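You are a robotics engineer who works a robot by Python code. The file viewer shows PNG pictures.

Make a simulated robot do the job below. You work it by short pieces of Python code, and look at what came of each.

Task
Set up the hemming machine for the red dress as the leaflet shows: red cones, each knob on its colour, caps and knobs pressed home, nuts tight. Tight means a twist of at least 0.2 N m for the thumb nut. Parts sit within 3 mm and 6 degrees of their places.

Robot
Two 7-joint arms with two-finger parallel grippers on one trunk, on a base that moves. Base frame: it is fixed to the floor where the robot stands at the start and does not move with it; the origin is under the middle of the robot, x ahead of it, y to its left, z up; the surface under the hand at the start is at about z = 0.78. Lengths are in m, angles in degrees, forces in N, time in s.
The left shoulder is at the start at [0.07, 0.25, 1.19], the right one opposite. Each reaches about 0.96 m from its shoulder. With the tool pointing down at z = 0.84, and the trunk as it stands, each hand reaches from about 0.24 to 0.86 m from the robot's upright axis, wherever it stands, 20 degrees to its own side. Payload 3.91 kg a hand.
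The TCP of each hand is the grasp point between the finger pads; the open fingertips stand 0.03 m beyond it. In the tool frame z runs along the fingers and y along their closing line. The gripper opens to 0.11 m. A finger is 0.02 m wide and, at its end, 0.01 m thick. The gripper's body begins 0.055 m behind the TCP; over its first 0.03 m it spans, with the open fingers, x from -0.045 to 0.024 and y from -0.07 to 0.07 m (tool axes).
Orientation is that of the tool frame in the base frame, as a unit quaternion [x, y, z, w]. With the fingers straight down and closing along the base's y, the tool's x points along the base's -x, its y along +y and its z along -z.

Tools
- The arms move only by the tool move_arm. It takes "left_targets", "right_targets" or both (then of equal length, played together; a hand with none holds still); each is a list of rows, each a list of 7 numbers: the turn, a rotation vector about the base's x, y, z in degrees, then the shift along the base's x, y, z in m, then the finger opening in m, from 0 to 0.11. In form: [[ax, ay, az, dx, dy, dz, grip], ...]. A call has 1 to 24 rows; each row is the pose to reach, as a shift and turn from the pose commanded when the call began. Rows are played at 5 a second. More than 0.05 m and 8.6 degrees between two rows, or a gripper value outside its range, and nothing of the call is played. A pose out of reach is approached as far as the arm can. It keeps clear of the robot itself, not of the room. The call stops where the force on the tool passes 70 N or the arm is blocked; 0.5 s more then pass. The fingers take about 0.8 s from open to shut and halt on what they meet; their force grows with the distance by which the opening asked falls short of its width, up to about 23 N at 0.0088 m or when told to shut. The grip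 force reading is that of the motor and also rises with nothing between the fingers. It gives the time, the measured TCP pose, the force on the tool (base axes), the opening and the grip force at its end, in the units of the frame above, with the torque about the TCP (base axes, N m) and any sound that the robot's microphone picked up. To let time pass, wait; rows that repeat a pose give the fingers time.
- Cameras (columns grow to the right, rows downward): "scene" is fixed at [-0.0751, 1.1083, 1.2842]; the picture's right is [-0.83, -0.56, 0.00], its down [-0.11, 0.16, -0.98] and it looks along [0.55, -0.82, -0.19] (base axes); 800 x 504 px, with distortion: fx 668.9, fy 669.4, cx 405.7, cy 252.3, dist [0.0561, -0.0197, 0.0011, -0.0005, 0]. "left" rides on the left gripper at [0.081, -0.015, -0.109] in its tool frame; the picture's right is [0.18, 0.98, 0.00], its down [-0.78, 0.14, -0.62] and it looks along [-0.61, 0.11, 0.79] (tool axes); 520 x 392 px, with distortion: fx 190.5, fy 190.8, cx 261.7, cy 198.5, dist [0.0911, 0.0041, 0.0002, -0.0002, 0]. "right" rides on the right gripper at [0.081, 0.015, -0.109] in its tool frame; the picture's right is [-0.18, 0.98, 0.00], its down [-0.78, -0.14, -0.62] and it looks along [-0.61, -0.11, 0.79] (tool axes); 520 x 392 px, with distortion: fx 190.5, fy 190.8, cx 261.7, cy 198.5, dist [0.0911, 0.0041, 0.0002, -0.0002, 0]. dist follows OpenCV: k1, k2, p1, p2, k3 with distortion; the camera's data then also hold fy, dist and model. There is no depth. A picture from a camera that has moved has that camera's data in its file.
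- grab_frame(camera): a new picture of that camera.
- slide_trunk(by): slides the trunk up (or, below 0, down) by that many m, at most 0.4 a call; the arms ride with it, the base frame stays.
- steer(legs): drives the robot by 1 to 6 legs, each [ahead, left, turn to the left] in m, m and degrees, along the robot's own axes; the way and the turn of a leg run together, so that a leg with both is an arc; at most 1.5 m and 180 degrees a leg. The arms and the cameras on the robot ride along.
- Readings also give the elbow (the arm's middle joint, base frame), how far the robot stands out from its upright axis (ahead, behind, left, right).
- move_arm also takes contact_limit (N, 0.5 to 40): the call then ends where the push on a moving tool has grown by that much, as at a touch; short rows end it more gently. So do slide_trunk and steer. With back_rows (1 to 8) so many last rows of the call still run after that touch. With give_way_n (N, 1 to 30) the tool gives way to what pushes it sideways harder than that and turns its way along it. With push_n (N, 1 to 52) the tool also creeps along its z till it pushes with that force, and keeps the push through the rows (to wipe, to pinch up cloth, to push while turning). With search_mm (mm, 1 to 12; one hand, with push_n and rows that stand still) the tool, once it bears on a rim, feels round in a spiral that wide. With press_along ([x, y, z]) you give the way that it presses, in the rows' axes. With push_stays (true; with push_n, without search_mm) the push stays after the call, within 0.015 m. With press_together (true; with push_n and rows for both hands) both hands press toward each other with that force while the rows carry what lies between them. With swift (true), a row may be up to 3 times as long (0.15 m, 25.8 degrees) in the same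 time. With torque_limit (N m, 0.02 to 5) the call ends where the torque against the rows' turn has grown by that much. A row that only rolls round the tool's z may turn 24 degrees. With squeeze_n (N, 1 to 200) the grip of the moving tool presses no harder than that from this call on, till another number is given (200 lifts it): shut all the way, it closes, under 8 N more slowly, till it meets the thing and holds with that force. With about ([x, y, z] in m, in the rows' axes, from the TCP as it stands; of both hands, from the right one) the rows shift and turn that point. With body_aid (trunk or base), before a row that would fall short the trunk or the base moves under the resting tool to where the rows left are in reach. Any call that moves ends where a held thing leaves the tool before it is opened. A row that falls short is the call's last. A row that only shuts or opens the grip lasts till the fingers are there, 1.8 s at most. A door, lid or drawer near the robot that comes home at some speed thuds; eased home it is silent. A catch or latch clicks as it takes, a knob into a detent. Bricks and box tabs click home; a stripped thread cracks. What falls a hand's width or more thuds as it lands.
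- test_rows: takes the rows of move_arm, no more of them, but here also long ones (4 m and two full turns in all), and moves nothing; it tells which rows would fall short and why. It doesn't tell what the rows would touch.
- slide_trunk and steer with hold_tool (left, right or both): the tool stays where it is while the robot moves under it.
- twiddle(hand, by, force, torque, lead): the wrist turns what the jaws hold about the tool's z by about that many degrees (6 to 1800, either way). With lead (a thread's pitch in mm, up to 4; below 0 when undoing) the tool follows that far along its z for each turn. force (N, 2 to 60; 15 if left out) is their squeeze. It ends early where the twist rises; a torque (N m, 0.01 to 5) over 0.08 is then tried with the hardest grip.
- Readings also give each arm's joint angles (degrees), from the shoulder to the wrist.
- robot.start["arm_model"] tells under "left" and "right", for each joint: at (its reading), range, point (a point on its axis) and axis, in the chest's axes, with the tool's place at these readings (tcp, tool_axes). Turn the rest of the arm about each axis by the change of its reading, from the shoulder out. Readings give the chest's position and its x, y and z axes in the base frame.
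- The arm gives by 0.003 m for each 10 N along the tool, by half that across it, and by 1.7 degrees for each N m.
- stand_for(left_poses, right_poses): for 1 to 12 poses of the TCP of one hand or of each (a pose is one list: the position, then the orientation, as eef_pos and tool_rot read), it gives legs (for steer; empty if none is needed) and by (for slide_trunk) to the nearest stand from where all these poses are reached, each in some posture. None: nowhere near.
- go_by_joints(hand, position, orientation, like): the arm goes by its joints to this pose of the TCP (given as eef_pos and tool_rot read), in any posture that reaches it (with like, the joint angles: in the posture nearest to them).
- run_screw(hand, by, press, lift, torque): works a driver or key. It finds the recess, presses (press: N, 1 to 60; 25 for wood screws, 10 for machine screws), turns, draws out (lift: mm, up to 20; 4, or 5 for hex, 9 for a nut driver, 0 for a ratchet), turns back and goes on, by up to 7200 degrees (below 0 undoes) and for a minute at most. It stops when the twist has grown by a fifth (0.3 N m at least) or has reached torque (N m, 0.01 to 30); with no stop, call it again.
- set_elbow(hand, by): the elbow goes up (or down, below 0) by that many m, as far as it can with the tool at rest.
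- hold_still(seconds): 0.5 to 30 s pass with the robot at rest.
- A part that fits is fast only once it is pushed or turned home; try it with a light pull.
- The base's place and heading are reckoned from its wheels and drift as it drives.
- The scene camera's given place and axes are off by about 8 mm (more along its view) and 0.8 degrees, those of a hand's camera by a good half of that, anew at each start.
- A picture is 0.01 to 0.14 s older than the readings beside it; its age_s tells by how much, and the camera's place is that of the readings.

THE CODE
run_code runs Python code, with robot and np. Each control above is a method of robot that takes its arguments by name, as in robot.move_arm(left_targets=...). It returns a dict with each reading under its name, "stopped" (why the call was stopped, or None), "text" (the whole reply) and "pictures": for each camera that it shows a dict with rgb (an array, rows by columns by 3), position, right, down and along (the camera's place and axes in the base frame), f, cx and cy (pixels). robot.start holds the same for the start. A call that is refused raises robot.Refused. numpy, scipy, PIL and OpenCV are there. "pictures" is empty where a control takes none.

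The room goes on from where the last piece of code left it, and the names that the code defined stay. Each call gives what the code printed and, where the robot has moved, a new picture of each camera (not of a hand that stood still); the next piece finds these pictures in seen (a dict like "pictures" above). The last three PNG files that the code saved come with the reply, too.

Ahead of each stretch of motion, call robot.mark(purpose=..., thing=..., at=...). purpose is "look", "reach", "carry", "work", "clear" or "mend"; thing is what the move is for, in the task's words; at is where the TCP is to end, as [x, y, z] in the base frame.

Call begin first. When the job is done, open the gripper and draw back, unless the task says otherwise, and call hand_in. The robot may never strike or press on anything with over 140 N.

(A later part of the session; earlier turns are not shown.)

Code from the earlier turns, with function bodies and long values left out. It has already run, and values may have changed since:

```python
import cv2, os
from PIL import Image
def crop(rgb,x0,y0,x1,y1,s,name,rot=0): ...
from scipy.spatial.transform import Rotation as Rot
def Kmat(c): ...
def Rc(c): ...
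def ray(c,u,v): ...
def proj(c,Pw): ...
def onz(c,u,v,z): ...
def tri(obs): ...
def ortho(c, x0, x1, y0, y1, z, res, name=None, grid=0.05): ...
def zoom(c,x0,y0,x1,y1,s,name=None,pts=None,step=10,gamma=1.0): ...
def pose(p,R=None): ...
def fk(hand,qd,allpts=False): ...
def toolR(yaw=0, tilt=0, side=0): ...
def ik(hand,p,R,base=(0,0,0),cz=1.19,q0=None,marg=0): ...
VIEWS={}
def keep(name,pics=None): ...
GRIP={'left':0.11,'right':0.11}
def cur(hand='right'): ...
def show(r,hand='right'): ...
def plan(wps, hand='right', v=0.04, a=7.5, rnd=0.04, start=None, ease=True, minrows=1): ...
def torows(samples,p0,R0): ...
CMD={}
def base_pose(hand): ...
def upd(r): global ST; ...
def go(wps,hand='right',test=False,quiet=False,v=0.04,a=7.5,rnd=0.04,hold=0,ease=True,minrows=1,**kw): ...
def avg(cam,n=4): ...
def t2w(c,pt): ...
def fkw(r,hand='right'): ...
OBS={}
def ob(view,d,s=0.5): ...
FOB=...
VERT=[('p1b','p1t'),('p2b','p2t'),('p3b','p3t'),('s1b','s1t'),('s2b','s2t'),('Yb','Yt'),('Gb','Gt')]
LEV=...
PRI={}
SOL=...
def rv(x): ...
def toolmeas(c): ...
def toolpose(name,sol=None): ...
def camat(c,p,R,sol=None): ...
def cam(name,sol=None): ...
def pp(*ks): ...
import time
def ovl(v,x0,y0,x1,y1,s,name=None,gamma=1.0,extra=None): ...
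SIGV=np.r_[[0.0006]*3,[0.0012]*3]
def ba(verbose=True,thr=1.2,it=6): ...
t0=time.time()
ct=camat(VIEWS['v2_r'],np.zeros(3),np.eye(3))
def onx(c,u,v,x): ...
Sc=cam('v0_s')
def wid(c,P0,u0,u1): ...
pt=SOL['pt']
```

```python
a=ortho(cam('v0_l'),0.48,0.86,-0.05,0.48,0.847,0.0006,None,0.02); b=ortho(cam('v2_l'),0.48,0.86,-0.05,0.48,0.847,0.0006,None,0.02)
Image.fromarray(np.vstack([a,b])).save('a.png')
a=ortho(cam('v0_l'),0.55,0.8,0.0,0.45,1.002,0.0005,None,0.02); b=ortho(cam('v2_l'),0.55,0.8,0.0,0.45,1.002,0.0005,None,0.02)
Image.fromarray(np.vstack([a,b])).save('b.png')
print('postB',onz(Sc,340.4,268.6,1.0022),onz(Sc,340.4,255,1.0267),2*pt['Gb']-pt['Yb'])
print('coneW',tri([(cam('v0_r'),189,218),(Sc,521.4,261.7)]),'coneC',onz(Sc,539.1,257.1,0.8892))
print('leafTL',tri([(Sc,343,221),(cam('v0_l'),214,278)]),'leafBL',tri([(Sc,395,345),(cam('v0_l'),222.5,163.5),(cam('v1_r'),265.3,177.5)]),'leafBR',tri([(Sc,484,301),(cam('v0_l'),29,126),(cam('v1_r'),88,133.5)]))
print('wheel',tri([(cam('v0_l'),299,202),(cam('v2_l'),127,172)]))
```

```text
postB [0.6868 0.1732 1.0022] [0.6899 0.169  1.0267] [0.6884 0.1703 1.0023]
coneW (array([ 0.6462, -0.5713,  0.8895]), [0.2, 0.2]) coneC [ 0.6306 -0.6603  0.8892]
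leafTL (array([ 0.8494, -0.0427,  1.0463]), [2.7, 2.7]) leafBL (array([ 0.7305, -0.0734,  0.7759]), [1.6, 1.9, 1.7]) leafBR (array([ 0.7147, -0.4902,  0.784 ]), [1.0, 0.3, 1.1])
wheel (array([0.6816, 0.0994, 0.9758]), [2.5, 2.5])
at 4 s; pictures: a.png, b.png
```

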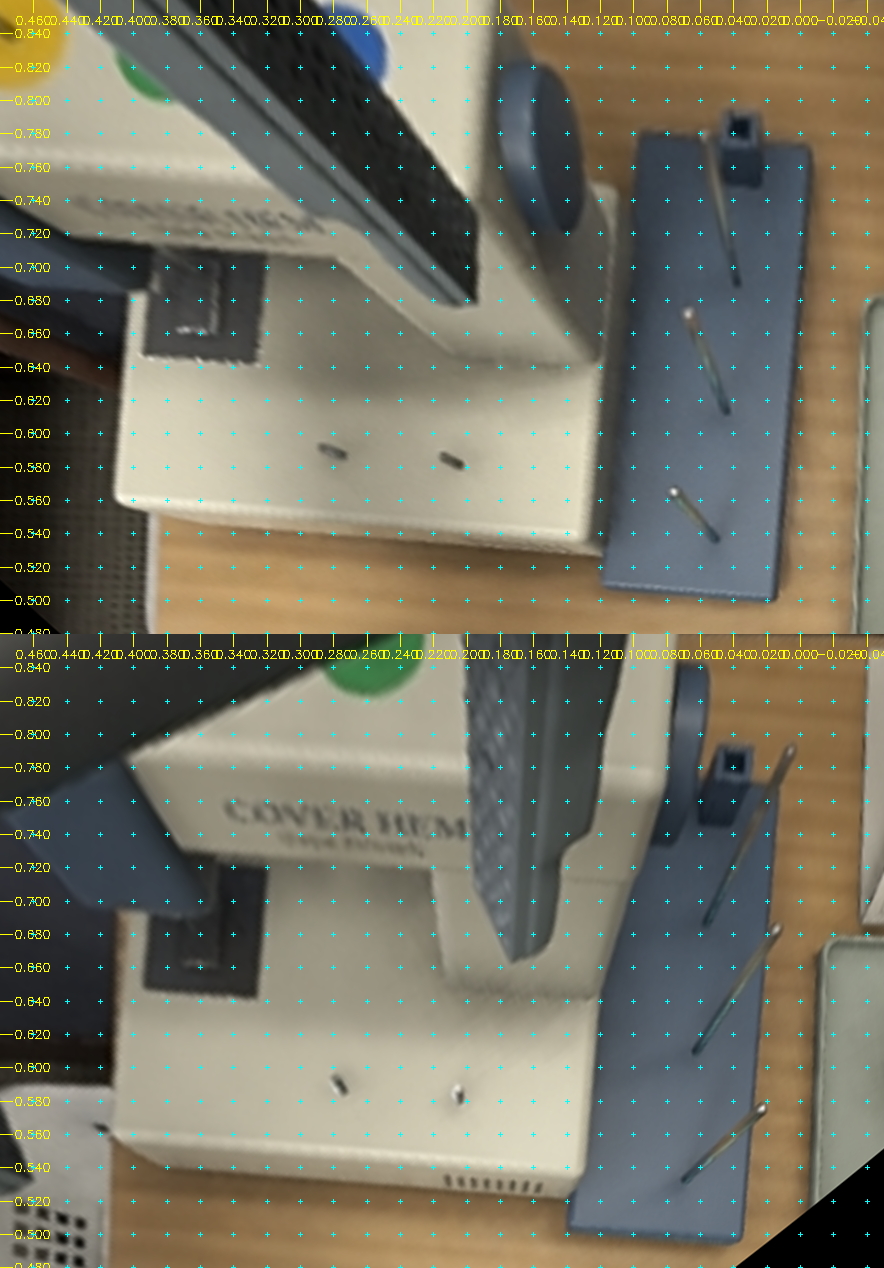

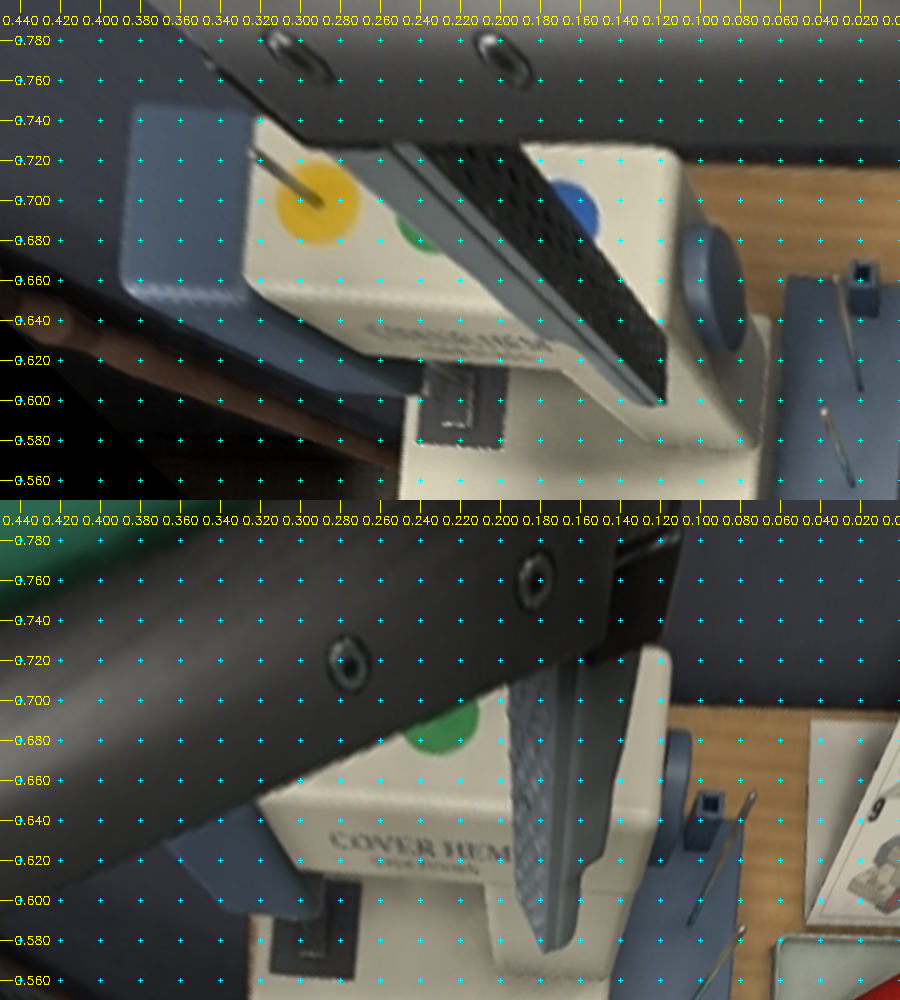

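```python
zoom(VIEWS['v1_s'],360,40,560,250,5,'a.png',gamma=0.7)
ZT=0.7815
MY=np.degrees(np.arctan2(*(pt['p3b']-pt['p1b'])[1::-1])); print('machine yaw',MY)
ENV={}
def cyl(n,xy,z0,z1,r0,r1=None): ENV[n]=('c',np.array(xy[:2],float),z0,z1,r0,r0 if r1 is None else r1)
def box(n,c,half,R=None): ENV[n]=('b',np.array(c,float),np.array(half,float),(R or Rot.identity()).as_matrix())
RM=Rot.from_euler('z',MY,degrees=True)
box('table',[0.67,-0.16,0.76],[0.3,0.6,ZT-0.76])
box('bed',[0.649,0.262,0.81],[0.103,0.142,0.037],RM)
box('arm',[0.693,0.251,0.972],[0.046,0.137,0.030],RM)
box('head',[0.702,0.355,0.95],[0.048,0.033,0.052],RM)
box('col',[0.686,0.162,0.9],[0.046,0.046,0.06],RM)
box('wheel',[0.683,0.108,0.962],[0.036,0.01,0.036],RM)
box('stand',[0.66,0.048,0.792],[0.152,0.056,0.0135],RM)
box('sock',[0.788,0.0375,0.822],[0.012,0.012,0.018],RM)
TL,BL,BR=np.array([0.8494,-0.0427,1.0463]),np.array([0.7305,-0.07,0.78]),np.array([0.7147,-0.4902,0.78])
e1=(BR-BL)/np.linalg.norm(BR-BL); e2=TL-BL; e2-=e1*(e2@e1); hh=np.linalg.norm(e2); e2/=hh
box('leaf',(BL+BR)/2+e2*hh/2,[0.22,hh/2,0.002],Rot.from_matrix(np.array([e1,e2,np.cross(e1,e2)]).T))
for i in'123': cyl('pin'+i,pt['p%sb'%i],0.805,0.9333,0.003); cyl('h'+i,pt['h'+i],ZT,0.8168,0.019,0.015); cyl('d'+i,pt['d'+i],ZT,0.79,0.0145); cyl('cap'+i,pt['cap'+i],ZT,0.786,0.0225); cyl('caph'+i,pt['cap'+i],ZT,0.7985,0.0085)
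for n,p in dict(cA=pt['cA'],cB=pt['cB'],cK=pt['cK'],cW=[0.6462,-0.5713],cC=[0.6306,-0.6603]).items(): cyl(n,p,ZT,0.8895,0.0285,0.0185)
for n,p in dict(kB=[0.551,-0.128],kG=[0.619,-0.378],kY=[0.673,-0.371]).items(): cyl(n,p,ZT,0.808,0.0145)
for n in('nut1','nut2'): cyl(n,pt[n],ZT,0.7955,0.0135)
for n,p in dict(postY=pt['Yb'],postG=pt['Gb'],postB=2*pt['Gb']-pt['Yb']).items(): cyl(n,p,1.0,1.028,0.003)
for n in('s1b','s2b'): cyl(n,pt[n],0.847,0.864,0.003)
box('mast',[0.565,-0.197,0.787],[0.115,0.006,0.006],Rot.from_euler('z',-1,degrees=True))
box('bar',[0.555,-0.456,0.80],[0.132,0.011,0.02],Rot.from_euler('z',-12.5,degrees=True))
box('fence',[0.477,-0.282,0.79],[0.006,0.031,0.012],Rot.from_euler('z',-13,degrees=True))
box('rib1',[0.675,-0.261,0.782],[0.022,0.004,0.005]); box('rib2',[0.67,-0.421,0.782],[0.022,0.004,0.005])
def sdf(o,X):
    if o[0]=='b':
        q=np.abs((X-o[1])@o[3])-o[2]
    else:
        z=X[:,2]; rr=o[4]+(o[5]-o[4])*np.clip((z-o[2])/(o[3]-o[2]),0,1)
        q=np.stack([np.linalg.norm(X[:,:2]-o[1],axis=1)-rr,np.abs(z-(o[2]+o[3])/2)-(o[3]-o[2])/2],1)
    return np.linalg.norm(np.maximum(q,0),axis=1)+np.minimum(q.max(1),0)
def bpts(x0,x1,y0,y1,z0,z1,d=0.005):
    g=np.stack(np.meshgrid(*[np.linspace(a,b,max(2,int(np.ceil((b-a)/d))+1)) for a,b in((x0,x1),(y0,y1),(z0,z1))],indexing='ij'),-1)
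    m=np.ones(g.shape[:3],bool); m[1:-1,1:-1,1:-1]=False; return g[m]
th=np.linspace(0,2*np.pi,30,endpoint=False)
HB=dict(body=np.vstack([bpts(-0.045,0.024,-0.056,0.056,-0.085,-0.055),bpts(-0.048,0.03,-0.056,0.056,-0.135,-0.085,0.008)]),
 wrist=np.array([[0.056*np.cos(t),0.056*np.sin(t),z] for t in th for z in np.arange(-0.26,-0.13,0.012)]),
 cam=np.vstack([bpts(0.062,0.112,-0.008,0.04,-0.145,-0.095,0.008),bpts(0.03,0.08,-0.01,0.035,-0.16,-0.125,0.008)]))
def handpts(gap):
    f=[]
    for s in(1,-1):
        for b in(bpts(-0.0095,0.0095,gap/2,gap/2+0.01,0.008,0.03,0.004),bpts(-0.011,0.011,gap/2,gap/2+0.016,-0.055,0.008,0.006),bpts(-0.02,0.02,gap/2,gap/2+0.016,-0.075,-0.055,0.008)): f.append(b*[1,s,1])
    return dict(fing=np.vstack(f),**HB)
def clear(samples,skip=(),held=None,n=5,pr=True):
    best={}
    for i,(p,R,g) in enumerate(samples):
        hp=handpts(g)
        if held is not None: hp['held']=held
        for hn,X in hp.items():
            W=R.apply(X)+p
            for en,o in ENV.items():
                if en in skip or (hn,en) in skip: continue
                d=sdf(o,W).min()
                if d<best.get(en,(9,))[0]: best[en]=(d,hn,i)
    out=sorted((round(float(v[0])*1000,1),k,v[1],v[2]) for k,v in best.items())[:n]
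    if pr: print('clear',out)
    return out
BASE=(-0.001,-0.002,24.2)
def tcp_for(P0,R,zt=0.02,xt=0): return np.array(P0)-R.apply([xt,0,zt])
for h in('h1','h2','h3'):
    for yw in(-45,-70,-95,-120,-150):
        R=toolR(yw,-28); p=tcp_for([*pt[h][:2],ZT+0.022],R); qq,e=ik('right',p,R,BASE,marg=1)
        print(h,yw,np.round(qq),round(e,1),clear([(p,R,0.055)],skip=(h,'table'),n=3,pr=False))
for i in'123':
    for yw in(-60,-75,-95,-115):
        R=toolR(yw,-28); p=tcp_for([*pt['p%sb'%i][:2],0.8053+0.022],R); qq,e=ik('right',p,R,BASE,marg=1); q2,e2_=ik('right',p+[0,0,0.15],R,BASE,marg=1)
        print('pin',i,yw,np.round(qq),round(e,1),round(e2_,1),clear([(p,R,0.055)],skip=('stand','table'),n=4,pr=False))
```

```text
machine yaw -4.733069728301033
h1 -45 [  45.   76.  -64.   77.  -70.   82. -117.] 0.0 [(-2.0, 'leaf', 'body', 0), (14.0, 'kY', 'fing', 0), (15.4, 'kG', 'fing', 0)]
h1 -70 [ 44.  82. -69.  83. -63.  66. -98.] 0.0 [(6.3, 'leaf', 'body', 0), (16.2, 'kG', 'fing', 0), (26.1, 'kY', 'fing', 0)]
h1 -95 [ 46.  87. -75.  91. -61.  49. -75.] 0.0 [(21.8, 'leaf', 'fing', 0), (22.1, 'kY', 'fing', 0), (30.4, 'kG', 'fing', 0)]
h1 -120 [ 47.  91. -80. 100. -74.  34. -41.] 0.0 [(10.2, 'kY', 'fing', 0), (23.6, 'leaf', 'fing', 0), (30.5, 'rib1', 'fing', 0)]
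h1 -150 [  41.   92.  -76.  108. -112.   30.   22.] 0.0 [(0.2, 'kY', 'fing', 0), (18.4, 'rib1', 'fing', 0), (25.4, 'd1', 'fing', 0)]
h2 -45 [  49.   95.  -84.   97.  -62.   67. -122.] 0.0 [(11.6, 'bar', 'fing', 0), (28.6, 'kG', 'fing', 0), (33.3, 'd3', 'fing', 0)]
h2 -70 [  52.   99.  -91.  101.  -56.   54. -106.] 0.0 [(17.3, 'bar', 'fing', 0), (22.7, 'kG', 'fing', 0), (23.5, 'd3', 'fing', 0)]
h2 -95 [ 55. 104. -96. 106. -55.  40. -86.] 0.0 [(23.4, 'd3', 'fing', 0), (27.4, 'kG', 'fing', 0), (28.6, 'bar', 'body', 0)]
h2 -120 [ 50. 107. -96. 113. -64.  23. -56.] 0.0 [(23.9, 'bar', 'fing', 0), (24.1, 'd3', 'fing', 0), (30.6, 'kG', 'fing', 0)]
h2 -150 [  64.  109. -109.  121. -121.   22.   22.] 0.0 [(12.9, 'bar', 'fing', 0), (36.2, 'd3', 'fing', 0), (43.7, 'fence', 'fing', 0)]
h3 -45 [  55.  100. -101.   70.  -51.   76. -156.] 0.0 [(-20.9, 'cK', 'body', 0), (11.5, 'cC', 'body', 0), (14.8, 'cap1', 'fing', 0)]
h3 -70 [  64.  104. -110.   72.  -42.   70. -140.] 0.0 [(-19.3, 'cK', 'body', 0), (18.1, 'cap1', 'fing', 0), (25.5, 'cap3', 'fing', 0)]
h3 -95 [  63.  108. -112.   76.  -33.   59. -124.] 0.0 [(-14.9, 'cK', 'body', 0), (28.0, 'cap1', 'fing', 0), (29.0, 'cap3', 'fing', 0)]
h3 -120 [  61.  113. -113.   84.  -27.   45. -107.] 0.0 [(-1.9, 'cK', 'body', 0), (32.1, 'nut2', 'fing', 0), (33.8, 'cap2', 'fing', 0)]
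h3 -150 [  61.  118. -114.   94.  -30.   25.  -78.] 0.0 [(7.6, 'cK', 'fing', 0), (22.6, 'nut2', 'fing', 0), (33.4, 'cap2', 'fing', 0)]
pin 1 -60 [ 43.  47. -57. 107. -99.  75. -49.] 0.0 0.0 [(11.1, 'pin2', 'body', 0), (11.2, 'pin1', 'body', 0), (38.3, 'bed', 'fing', 0), (55.3, 'wheel', 'body', 0)]
pin 1 -75 [  39.   49.  -54.  111. -106.   72.  -32.] 0.0 0.0 [(11.2, 'pin1', 'body', 0), (21.2, 'pin2', 'body', 0), (45.5, 'bed', 'fing', 0), (57.7, 'cA', 'body', 0)]
pin 1 -95 [  35.   49.  -51.  117. -119.   70.   -7.] 0.0 0.0 [(11.2, 'pin1', 'body', 0), (29.6, 'pin2', 'body', 0), (52.2, 'arm', 'cam', 0), (57.4, 'col', 'cam', 0)]
pin 1 -115 [  32.   47.  -51.  121. -133.   73.   17.] 0.0 0.0 [(11.2, 'pin1', 'body', 0), (41.4, 'pin2', 'fing', 0), (47.8, 'bed', 'fing', 0), (51.3, 'wheel', 'cam', 0)]
pin 2 -60 [ 49.  45. -57.  92. -93.  77. -60.] 0.0 0.0 [(0.7, 'wheel', 'cam', 0), (8.3, 'arm', 'cam', 0), (11.2, 'pin2', 'body', 0), (11.2, 'pin3', 'body', 0)]
pin 2 -75 [  46.   47.  -55.   97. -100.   72.  -43.] 0.0 0.0 [(-4.1, 'wheel', 'cam', 0), (11.2, 'pin2', 'body', 0), (12.2, 'arm', 'cam', 0), (21.5, 'pin3', 'body', 0)]
pin 2 -95 [  41.   48.  -51.  104. -111.   69.  -19.] 0.0 0.0 [(6.8, 'wheel', 'cam', 0), (11.2, 'pin2', 'body', 0), (23.1, 'arm', 'cam', 0), (29.2, 'pin1', 'body', 0)]
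pin 2 -115 [  39.   48.  -52.  109. -124.   68.    8.] 0.0 0.0 [(8.7, 'wheel', 'cam', 0), (11.2, 'pin2', 'body', 0), (20.9, 'pin1', 'body', 0), (23.1, 'arm', 'cam', 0)]
pin 3 -60 [ 55.  40. -58.  74. -90.  81. -72.] 0.0 0.0 [(0.8, 'wheel', 'cam', 0), (8.4, 'arm', 'cam', 0), (10.3, 'leaf', 'wrist', 0), (11.2, 'pin3', 'body', 0)]
pin 3 -75 [ 52.  43. -56.  80. -95.  75. -55.] 0.0 0.0 [(4.1, 'wheel', 'cam', 0), (9.8, 'leaf', 'body', 0), (11.2, 'pin3', 'body', 0), (14.7, 'sock', 'fing', 0)]
pin 3 -95 [  48.   45.  -53.   88. -105.   69.  -31.] 0.0 0.0 [(6.8, 'wheel', 'cam', 0), (11.2, 'pin3', 'body', 0), (18.9, 'sock', 'fing', 0), (19.7, 'leaf', 'body', 0)]
pin 3 -115 [  46.   46.  -53.   94. -117.   66.   -4.] 0.0 0.0 [(10.6, 'wheel', 'cam', 0), (11.2, 'pin3', 'body', 0), (20.4, 'sock', 'fing', 0), (21.3, 'pin2', 'body', 0)]
at 4 s; pictures: a.png
```

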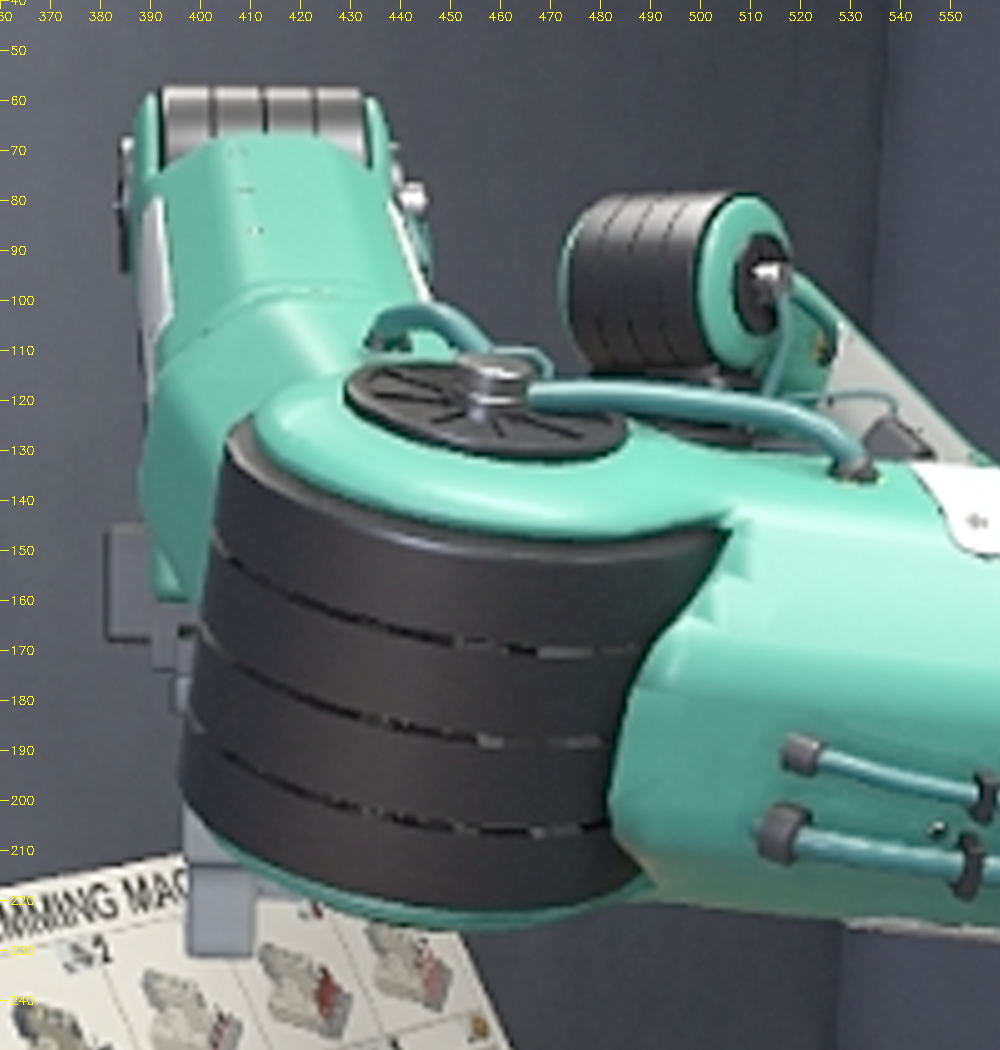

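```python
def chk(wps,skip=(),held=None,hand='right',test=True,**k):
    sm=plan(wps,hand,start=(*base_pose(hand),GRIP[hand]),**k); clear(sm,skip,held)
    if test: go(wps,hand,test=True,**k)
R=toolR(-102,-28); pg=tcp_for([*pt['h1'][:2],ZT+0.022],R)
w=[([0.635,-0.30,0.99],toolR(-50,-3),0.08),(pg+[-0.005,0,0.065],R,0.056)]
chk(w)
```

```text
clear [(39.4, 'h1', 'fing', 17), (53.1, 'leaf', 'fing', 17), (56.2, 'kY', 'fing', 17), (67.8, 'kG', 'fing', 17), (73.7, 'table', 'fing', 17)]
18 rows; every row is in reach
at 4 s; pictures: scene
```

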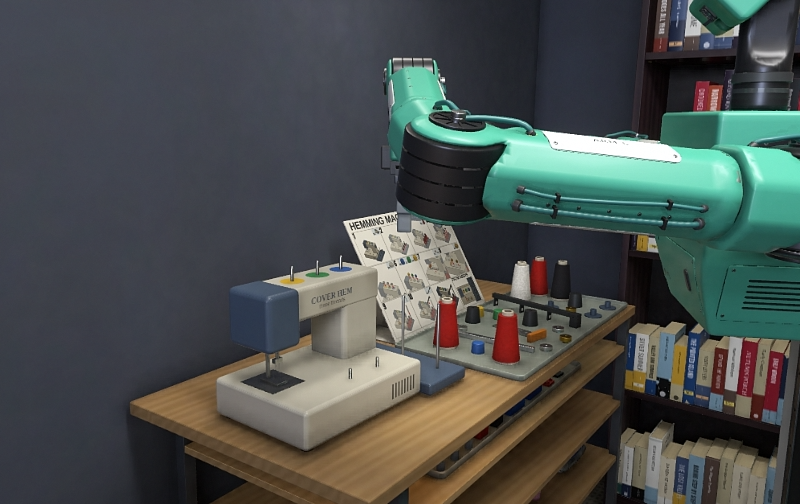

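```python
robot.mark(purpose="reach",thing="first cone holder",at=list(pg))
print(base_pose('right')[0],w[-1][0])
r=go(w)
```

```text
[ 0.696  -0.269   1.0605] [ 0.6554 -0.327   0.8862]
t 8.8 pos [ 0.6576 -0.3267  0.8853] z [ 0.0931  0.4542 -0.886 ] x [0.19   0.8654 0.4636] F [-0.1, 0.3, -0.5] M [0.0, -0.01, 0.02] gap 0.0559 gf 0.1 
   q [45.1, 94.0, -67.8, 98.8, -64.2, 51.2, -62.0] stopped: None
   > right joints allow a turn about the tool's z of: [230.0, -110.0]
at 9 s; pictures: scene, right
```

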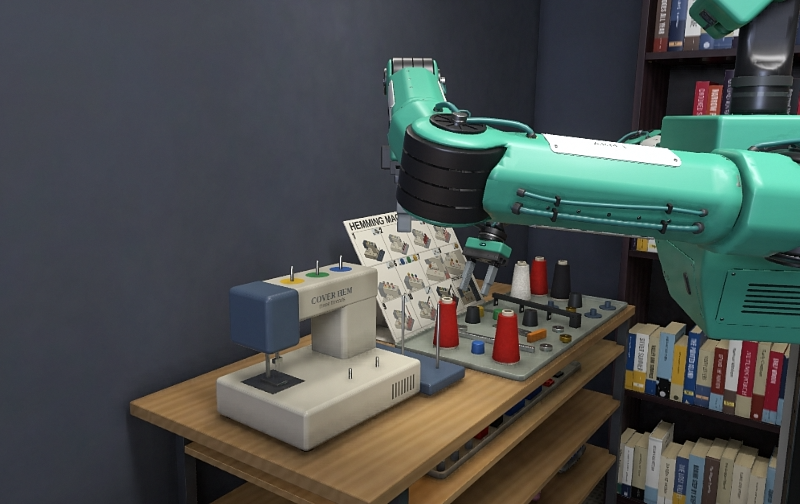

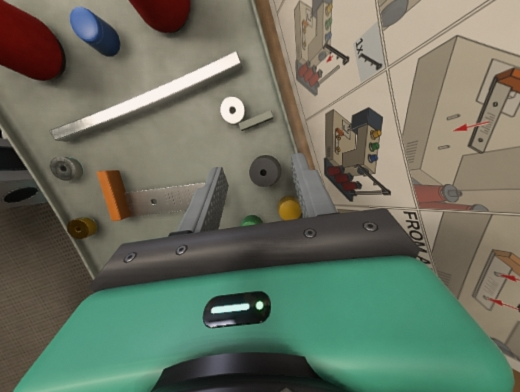

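```python
def snap(name,cams=('right',),n=3):
    keep(name,{c_:avg(c_,n) for c_ in cams})
snap('v3',('right','left','scene'))
ovl('v3_r',30,40,330,250,5,'a.png',gamma=0.8)
p_,R_=cur()
hp=handpts(0.056)
zoom(cam('v3_s'),430,200,550,330,8,'b.png',pts=proj(cam('v3_s'),R_.apply(hp['cam'][::3])+p_),gamma=0.7)
zoom(cam('v3_l'),0,0,200,200,4,'c.png',gamma=0.7)
```

```text
at 9 s; pictures: a.png, b.png, c.png
```

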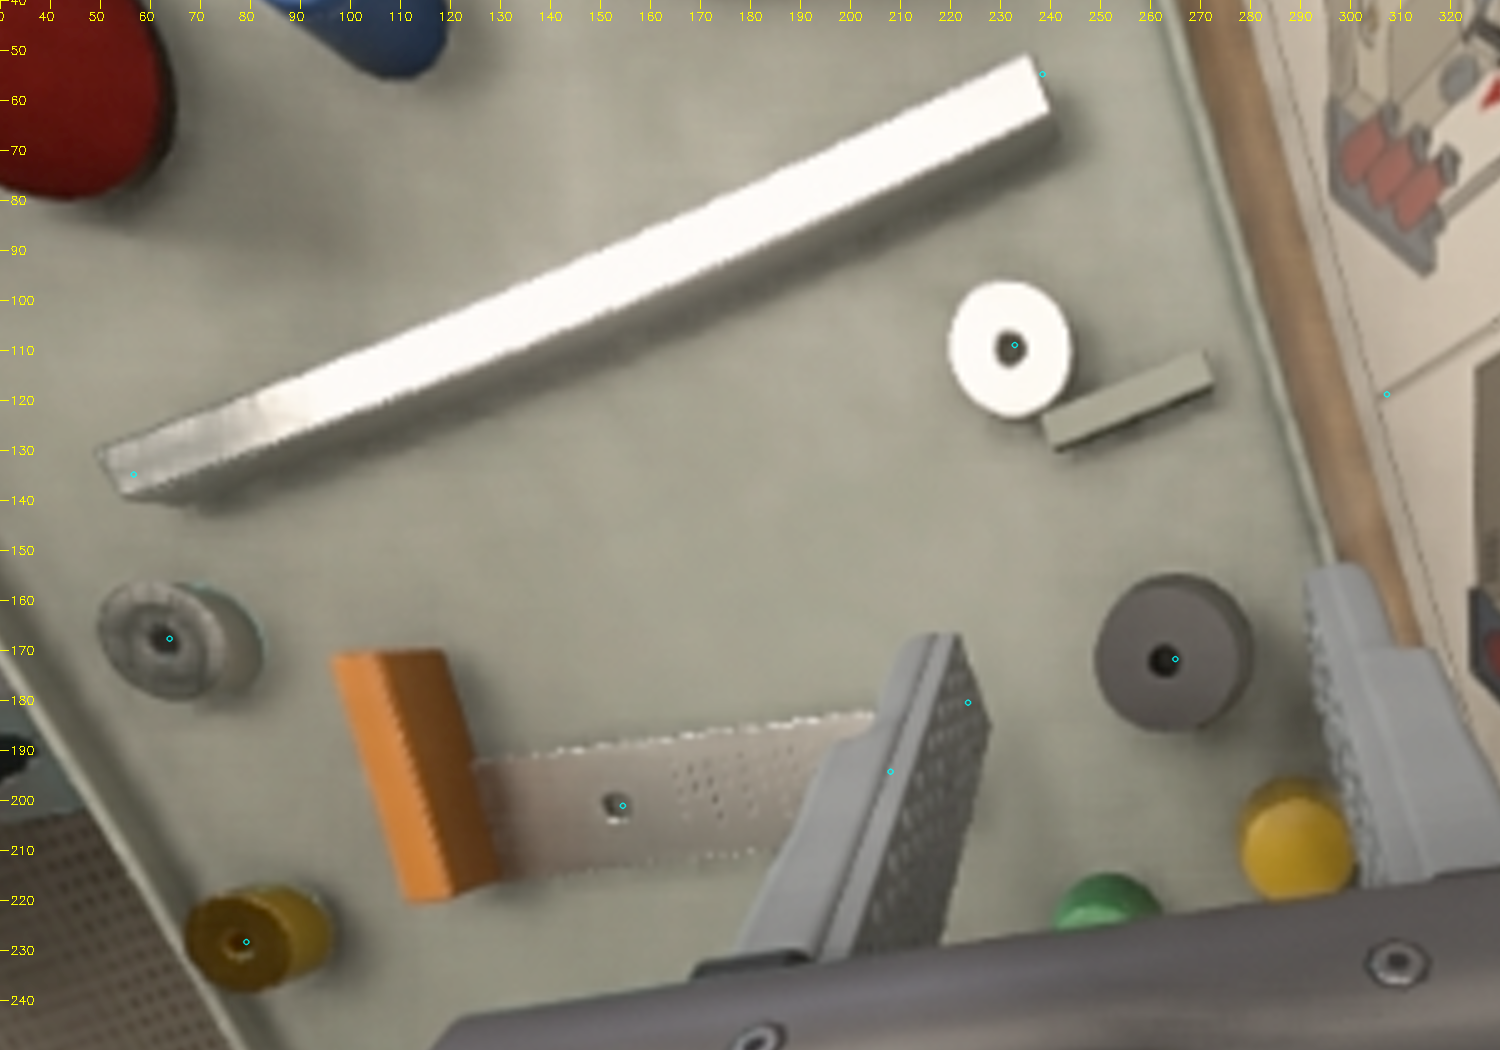

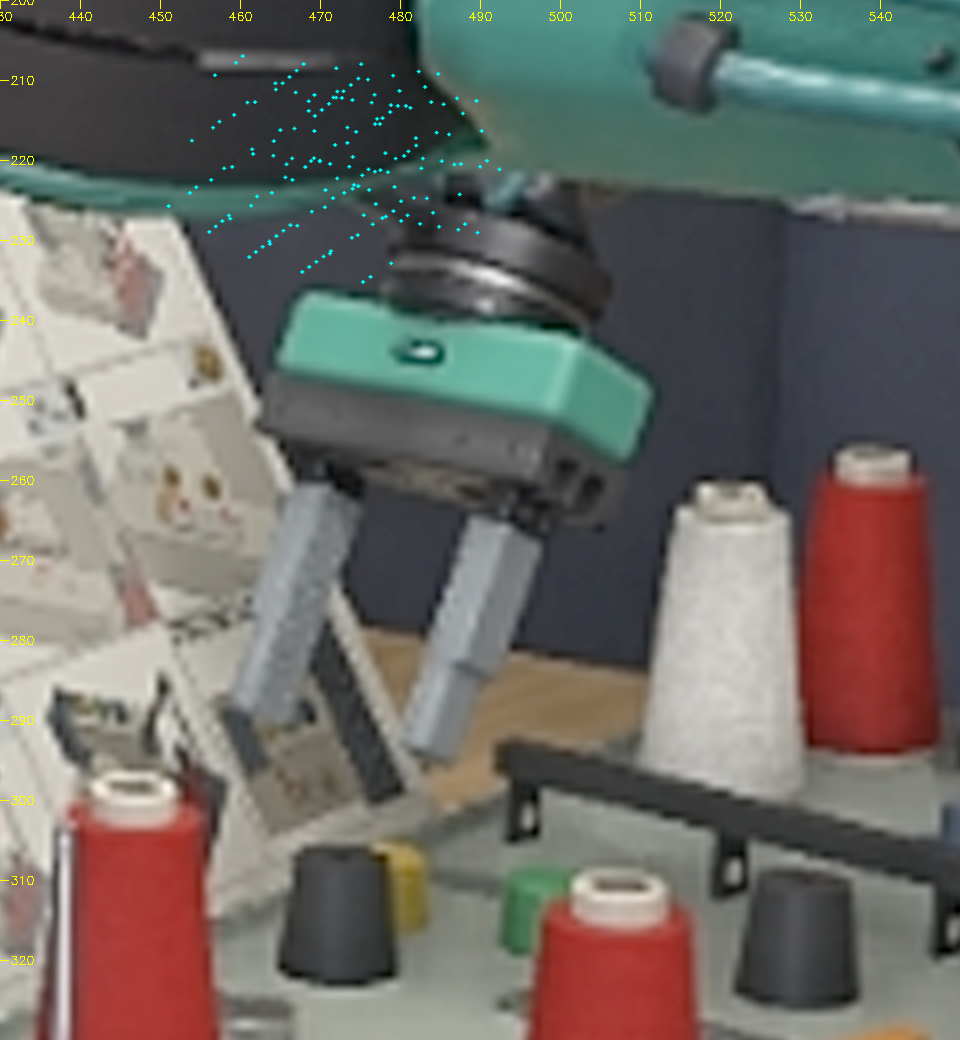

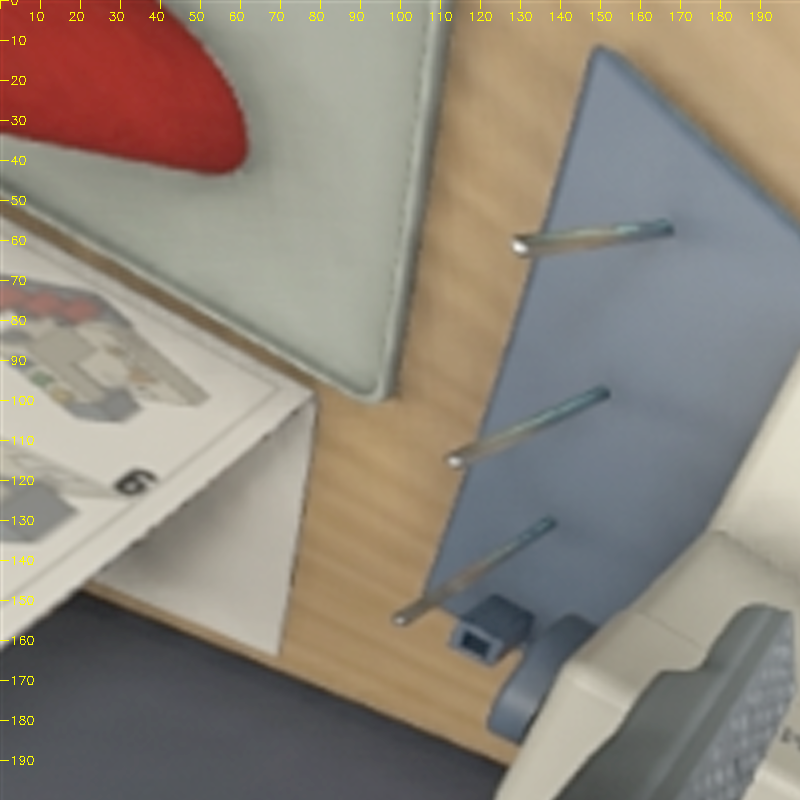

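```python
from scipy.ndimage import map_coordinates, gaussian_filter
from scipy.optimize import minimize
def samp(c,X,img=None):
    uv=proj(c,X); img=c['rgb'].astype(float) if img is None else img
    return np.stack([map_coordinates(img[...,k],[uv[:,1],uv[:,0]],order=1,mode='nearest') for k in range(3)],1)
def circ(c,P0,r,rng=0.004,dr=0.0,arc=None,dark=None,Rp=None):
    if isinstance(c,str): c=cam(c)
    P0=np.array(P0,float); a=np.linspace(*(np.radians(arc) if arc else (0,2*np.pi)),72,endpoint=False); B=np.eye(3) if Rp is None else Rp
    U=np.stack([np.cos(a),np.sin(a),0*a],1)@B.T
    img=gaussian_filter(c['rgb'].astype(float),(0.4,0.4,0)); h=0.7*np.linalg.norm(P0-c['position'])/c['f']
    def sc(x):
        C=P0+B@[x[0],x[1],0]; rr=r+(x[2] if len(x)>2 else 0); d=samp(c,C+U*(rr+h),img)-samp(c,C+U*(rr-h),img)
        g=np.linalg.norm(d,axis=1) if dark is None else np.maximum(d.mean(1)*(1 if dark else -1),0)
        return -np.sqrt(g+2).mean()
    gs=np.arange(-rng,rng+1e-9,min(0.0007,h)); b=min(((sc([x,y]),x,y) for x in gs for y in gs))
    x0=np.array(list(b[1:])+([0] if dr else [])); sim=np.vstack([x0,x0+np.eye(len(x0))*0.0004])
    o=minimize(sc,x0,method='Nelder-Mead',options=dict(initial_simplex=sim,xatol=1e-5,fatol=1e-4))
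    C=P0+B@[o.x[0],o.x[1],0]; return C,r+(o.x[2] if dr else 0),-o.fun
def obc(v,k,r,s=0.3,P0=None,**kw):
    C,rr,sc=circ(v,SOL['pt'][k] if P0 is None else P0,r,**kw); uv=proj(cam(v),C)[0]; OBS[(v,k)]=(uv[0],uv[1],s); print(v,k,C,'r %.1f'%(rr*1000),'sc %.1f'%sc,np.round(uv,1)); return C
obc('v3_r','h1',0.0035,dr=1,dark=True); obc('v3_r','d1',0.0035,dr=1,dark=True); print(circ('v3_r',pt['d1'],0.014,dr=1),circ('v3_r',[*pt['h1'][:2],ZT],0.019,dr=1))
ob('v3_r',dict(d2=(62.4,167.8),g1=(153.3,201.2),nut1=(77.7,228.6),mn=(52,134.5),mf=(237.9,56.6),l2=(305.8,119.8)))
FOB+=[('right',0.0559,1,-1,221.8,166.6),('right',0.0559,-1,-1,228.2,184.8),('right',0.0559,1,1,291.2,154.6)]
ba(); pp('h1','d1','h2','p1t','p3t'); print(SOL['view']['v3_r'],toolpose('v3_r')[0],cur()[0],CMD['right'][0])
```

```text
v3_r h1 [ 0.66   -0.3175  0.8168] r 3.3 sc 6.4 [262.8 172.2]
v3_r d1 [ 0.6502 -0.2411  0.7895] r 3.6 sc 11.9 [232.  109.6]
(array([ 0.6501, -0.2412,  0.7895]), np.float64(0.013658484792232691), np.float64(13.625527925630028)) (array([ 0.6595, -0.3178,  0.7815]), np.float64(0.019806925042805543), np.float64(7.273623696116275))
right [-3.3  2.2 -1.8] [-0.27  0.08  0.03] sd [0.5 0.4 0.6] [0.11 0.12 0.13]
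left [ 3.3 -1.7 -4.4] [0.07 0.02 0.13] sd [1.5 1.6 1.2] [0.12 0.15 0.16]
scene [ 8.1  6.1 -5.2] [ 0.15  0.95 -0.83] sd [4.5 4.7 3.4] [0.1  0.19 0.15]
drift [ 0.0012  0.0003 -0.0098] w [0.0089] fing [[0.5, -0.3], [0.0, -0.6], [-0.5, 0.4], [0.8, 1.5], [0.3, -0.3], [0.1, -0.7], [-1.2, 0.2]]
v0_l rms 0.19 []
v0_r rms 0.22 []
v0_s rms 0.21 []
v1_r rms 0.21 []
v2_l rms 0.23 []
v2_r rms 0.13 []
v3_r rms 0.09 []
h1 [ 0.6605 -0.3172  0.8181] [0.6 0.6 1.4]
d1 [ 0.6505 -0.241   0.7903] [0.6 0.6 1.3]
h2 [ 0.5346 -0.3781  0.8181] [0.7 0.9 1.5]
p1t [0.5431 0.057  0.9338] [0.9 1.1 1.2]
p3t [0.7126 0.0428 0.9338] [1.2 1.2 1.2]
[ 0.0003 -0.0001  0.0001 -0.     -0.0001  0.0004] [ 0.6578 -0.3271  0.8855] [ 0.6576 -0.3267  0.8853] [ 0.6554 -0.327   0.8862]
at 9 s; pictures: none, as the robot has not moved
```

```python
def sync(v,hand='right'):
    p,R=toolpose(v); CMD[hand]=(p,Rot.from_matrix(R))
def grip(g,hand='right',**kw):
    r=upd(robot.move_arm(**{hand+'_targets':[[0,0,0,0,0,0,g]]},**kw)); GRIP[hand]=g; show(r,hand); return r
pt=SOL['pt']; ZT=0.7825
sync('v3_r'); R=toolR(-102,-28); pg=tcp_for([*pt['h1'][:2],ZT+0.022],R)
r=go([(pg+[0,0,0.03],R,0.054),(pg,R,0.052)],v=0.022)
r=grip(0.02)
```

```text
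t 10.7 pos [ 0.6595 -0.3264  0.823 ] z [ 0.1011  0.4611 -0.8816] x [0.1835 0.8623 0.472 ] F [0.0, 0.3, 0.2] M [0.02, 0.01, 0.02] gap 0.0521 gf 0.1 
   q [41.0, 89.8, -70.8, 94.6, -63.0, 44.5, -66.8] stopped: None
   > right joints allow a turn about the tool's z of: [240.0, -100.0]
t 11.3 pos [ 0.6607 -0.3272  0.8226] z [ 0.0998  0.4625 -0.881 ] x [0.1837 0.8616 0.4731] F [-0.4, -0.2, -1.2] M [0.02, 0.02, -0.02] gap 0.0355 gf 22.9 
   q [41.1, 89.6, -70.8, 94.4, -63.0, 44.7, -66.8] stopped: None
   > right joints allow a turn about the tool's z of: [240.0, -100.0]
at 11 s; pictures: scene, right
```

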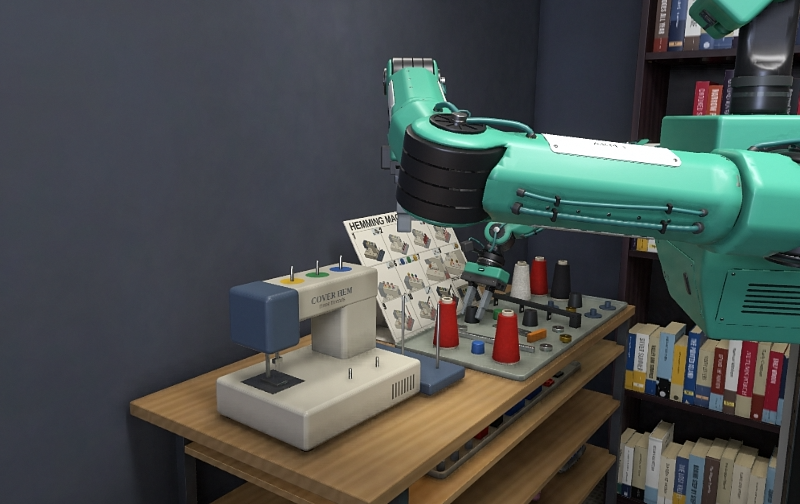

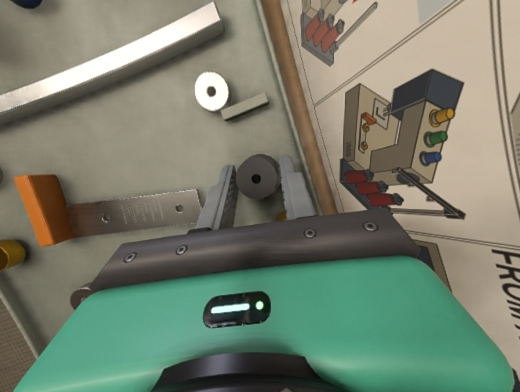

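```python
snap('v4',('right','scene'))
obc('v4_r','d1',0.0036,dr=1,dark=True); obc('v4_r','g1',0.0036,dr=1); obc('v4_r','g2',0.0036,dr=1)
ba(False)
c=cam('v4_r'); pt=SOL['pt']
Ct=circ(c,pt['h1'],0.0034,dr=1,dark=True); Cb=circ(c,[*pt['h1'][:2],ZT],0.0195,dr=1); Cm=circ(c,pt['h1'],0.0152,dr=1,rng=0.002); print(Ct,Cb,Cm)
def w2t(c,X): return (np.array(X)-c['tp'])@c['tR']
print(w2t(c,Ct[0]),w2t(c,Cb[0]))
def ring(C,r,n=40,Rp=np.eye(3)): a=np.linspace(0,2*np.pi,n,endpoint=False); return np.array(C)+r*np.stack([np.cos(a),np.sin(a),0*a],1)@Rp.T
ovl('v4_r',200,130,320,230,10,'a.png',gamma=0.7,extra=np.vstack([ring(*Ct[:2],12),ring(*Cb[:2]),ring(*Cm[:2])]))
zoom(cam('v4_s'),430,210,550,340,8,'b.png',pts=proj(cam('v4_s'),handpts(0.03)['cam'][::3]@c['tR'].T+c['tp']),gamma=0.7)
crop(c['rgb'],320,50,480,240,6,'c.png',1)
```

```text
v4_r d1 [ 0.6505 -0.2414  0.7903] r 3.6 sc 11.9 [210.9  91. ]
v4_r g1 [ 0.5097 -0.3041  0.7857] r 3.0 sc 6.6 [104.3 219.1]
v4_r g2 [ 0.5797 -0.3188  0.7857] r 3.4 sc 8.4 [178.8 207.9]
(array([ 0.6623, -0.3173,  0.8187]), np.float64(0.003386033903742546), np.float64(6.190715740587523)) (array([ 0.6616, -0.3172,  0.7825]), np.float64(0.019676817221782033), np.float64(5.538187656414696)) (array([ 0.6623, -0.3172,  0.8187]), np.float64(0.01506247880429268), np.float64(5.427122590108103))
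[0.0063 0.0002 0.0073] [-0.0109 -0.0006  0.0391]
at 11 s; pictures: a.png, b.png, c.png
```

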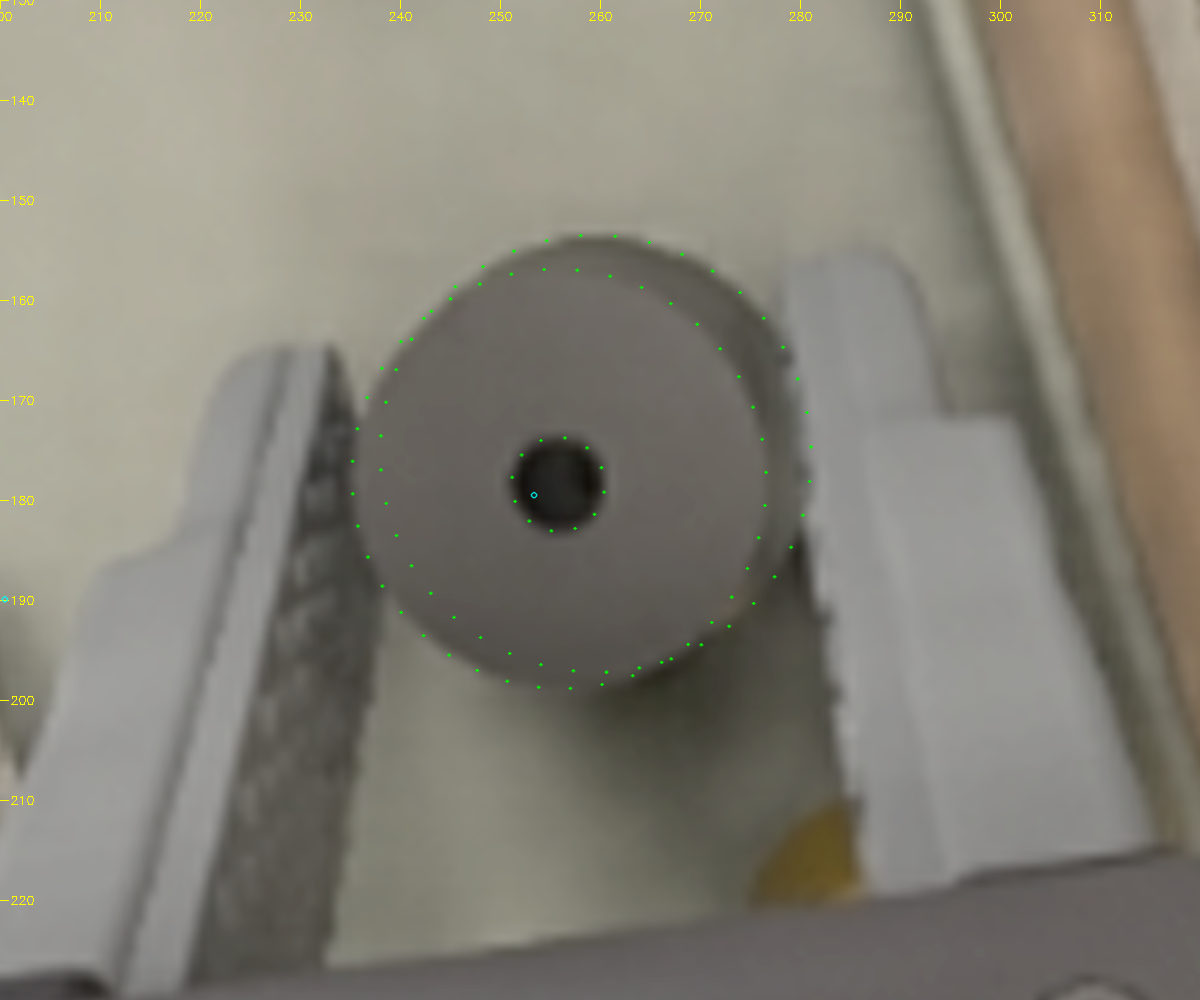

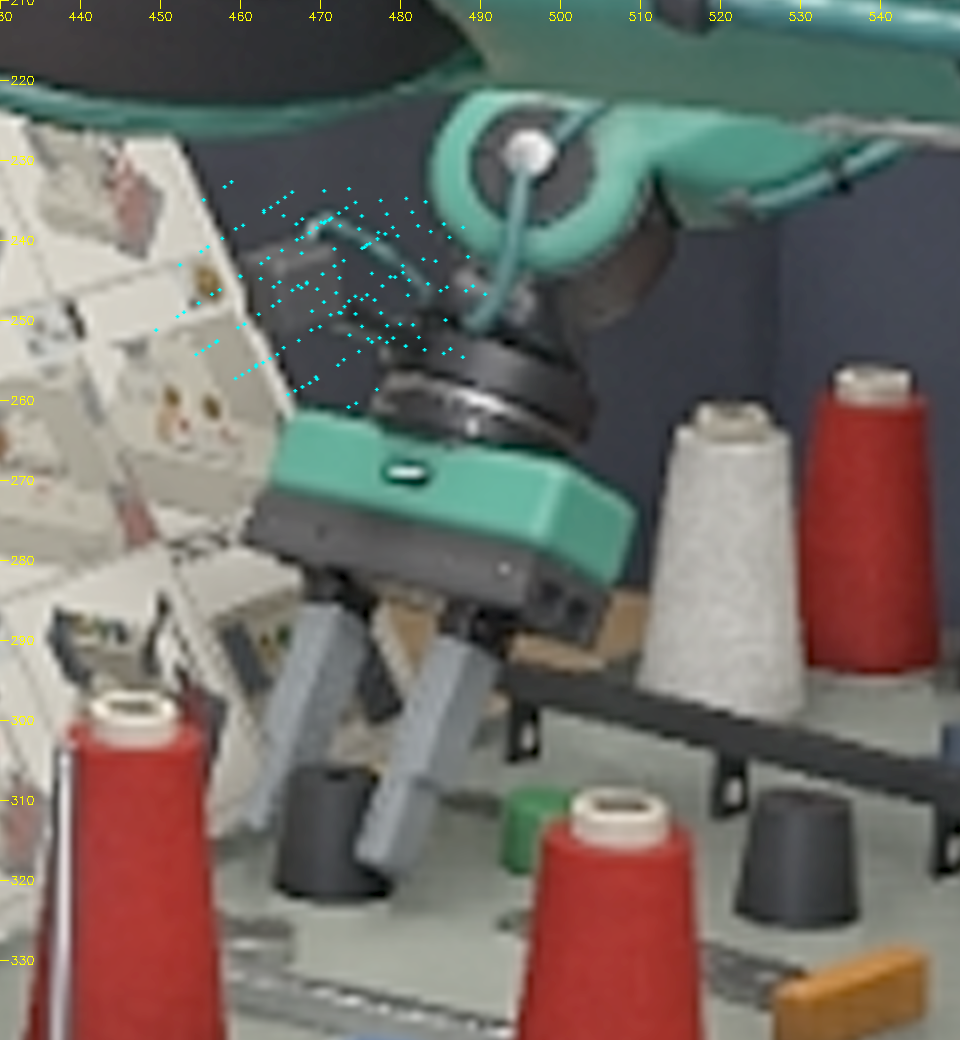

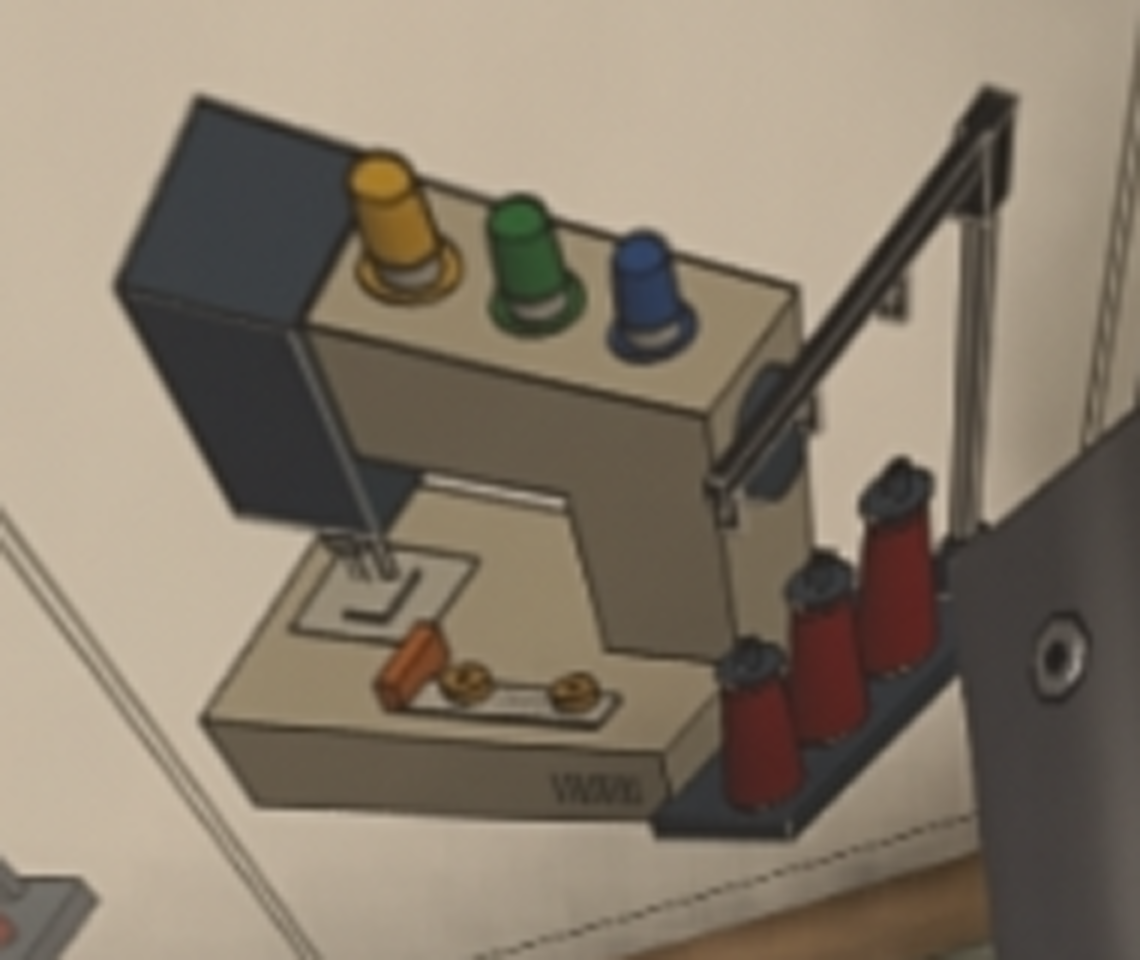

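```python
HB['cam']=np.vstack([bpts(0.066,0.106,-0.002,0.036,-0.138,-0.098,0.008),bpts(0.03,0.08,-0.005,0.03,-0.155,-0.12,0.008)])
def heldcyl(bot,up,r0,r1,h):
    up=np.array(up)/np.linalg.norm(up); e1=np.cross(up,[0,1,0]); e1/=np.linalg.norm(e1); B=np.array([e1,np.cross(up,e1),up]).T
    return np.vstack([ring(bot+up*h*s,r0+(r1-r0)*s,24,B) for s in np.linspace(0,1,max(2,int(h/0.008)))])
sync('v4_r')
H=dict(up=c['tR'].T@[0,0,1.]); H['bot']=np.array([0.0063,0.0,0.0073])-H['up']*0.036; H['pts']=heldcyl(H['bot'],H['up'],0.0195,0.015,0.036); print(H['bot'],H['up'])
ENV.pop('h1')
def place(P0,R,key='bot'): return np.array(P0)-R.apply(H[key])
R=toolR(-102,-28); p0=base_pose('right')[0]
hov=place(pt['p1t']+[-0.004,-0.033,0.012],R)
w=[(p0+[0,0,0.07],R,None,0.03),([0.615,-0.23,hov[2]+0.005],R),(hov,R)]
chk(w,skip=('table',),held=H['pts'],rnd=0.06)
robot.mark(purpose="carry",thing="first cone holder onto the front spool pin",at=list(place(pt['p1b'],R)))
r=go(w,rnd=0.06)
```

```text
[-0.0107 -0.0001  0.039 ] [ 0.4731  0.0016 -0.881 ]
clear [(17.7, 'pin1', 'held', 13), (21.0, 'kY', 'held', 0), (34.3, 'rib1', 'held', 0), (40.6, 'kG', 'held', 0), (41.1, 'leaf', 'held', 0)]
14 rows; every row is in reach
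t 14.6 pos [0.5347 0.0142 0.9868] z [ 0.0994  0.4623 -0.8811] x [0.1823 0.8621 0.4728] F [-0.3, -0.3, 0.0] M [0.02, -0.04, 0.02] gap 0.0355 gf 22.2 
   q [61.7, 62.1, -62.9, 129.1, -104.0, 71.4, 9.9] stopped: None
   > right joints allow a turn about the tool's z of: [160.0, -180.0]
at 15 s; pictures: scene, right
```

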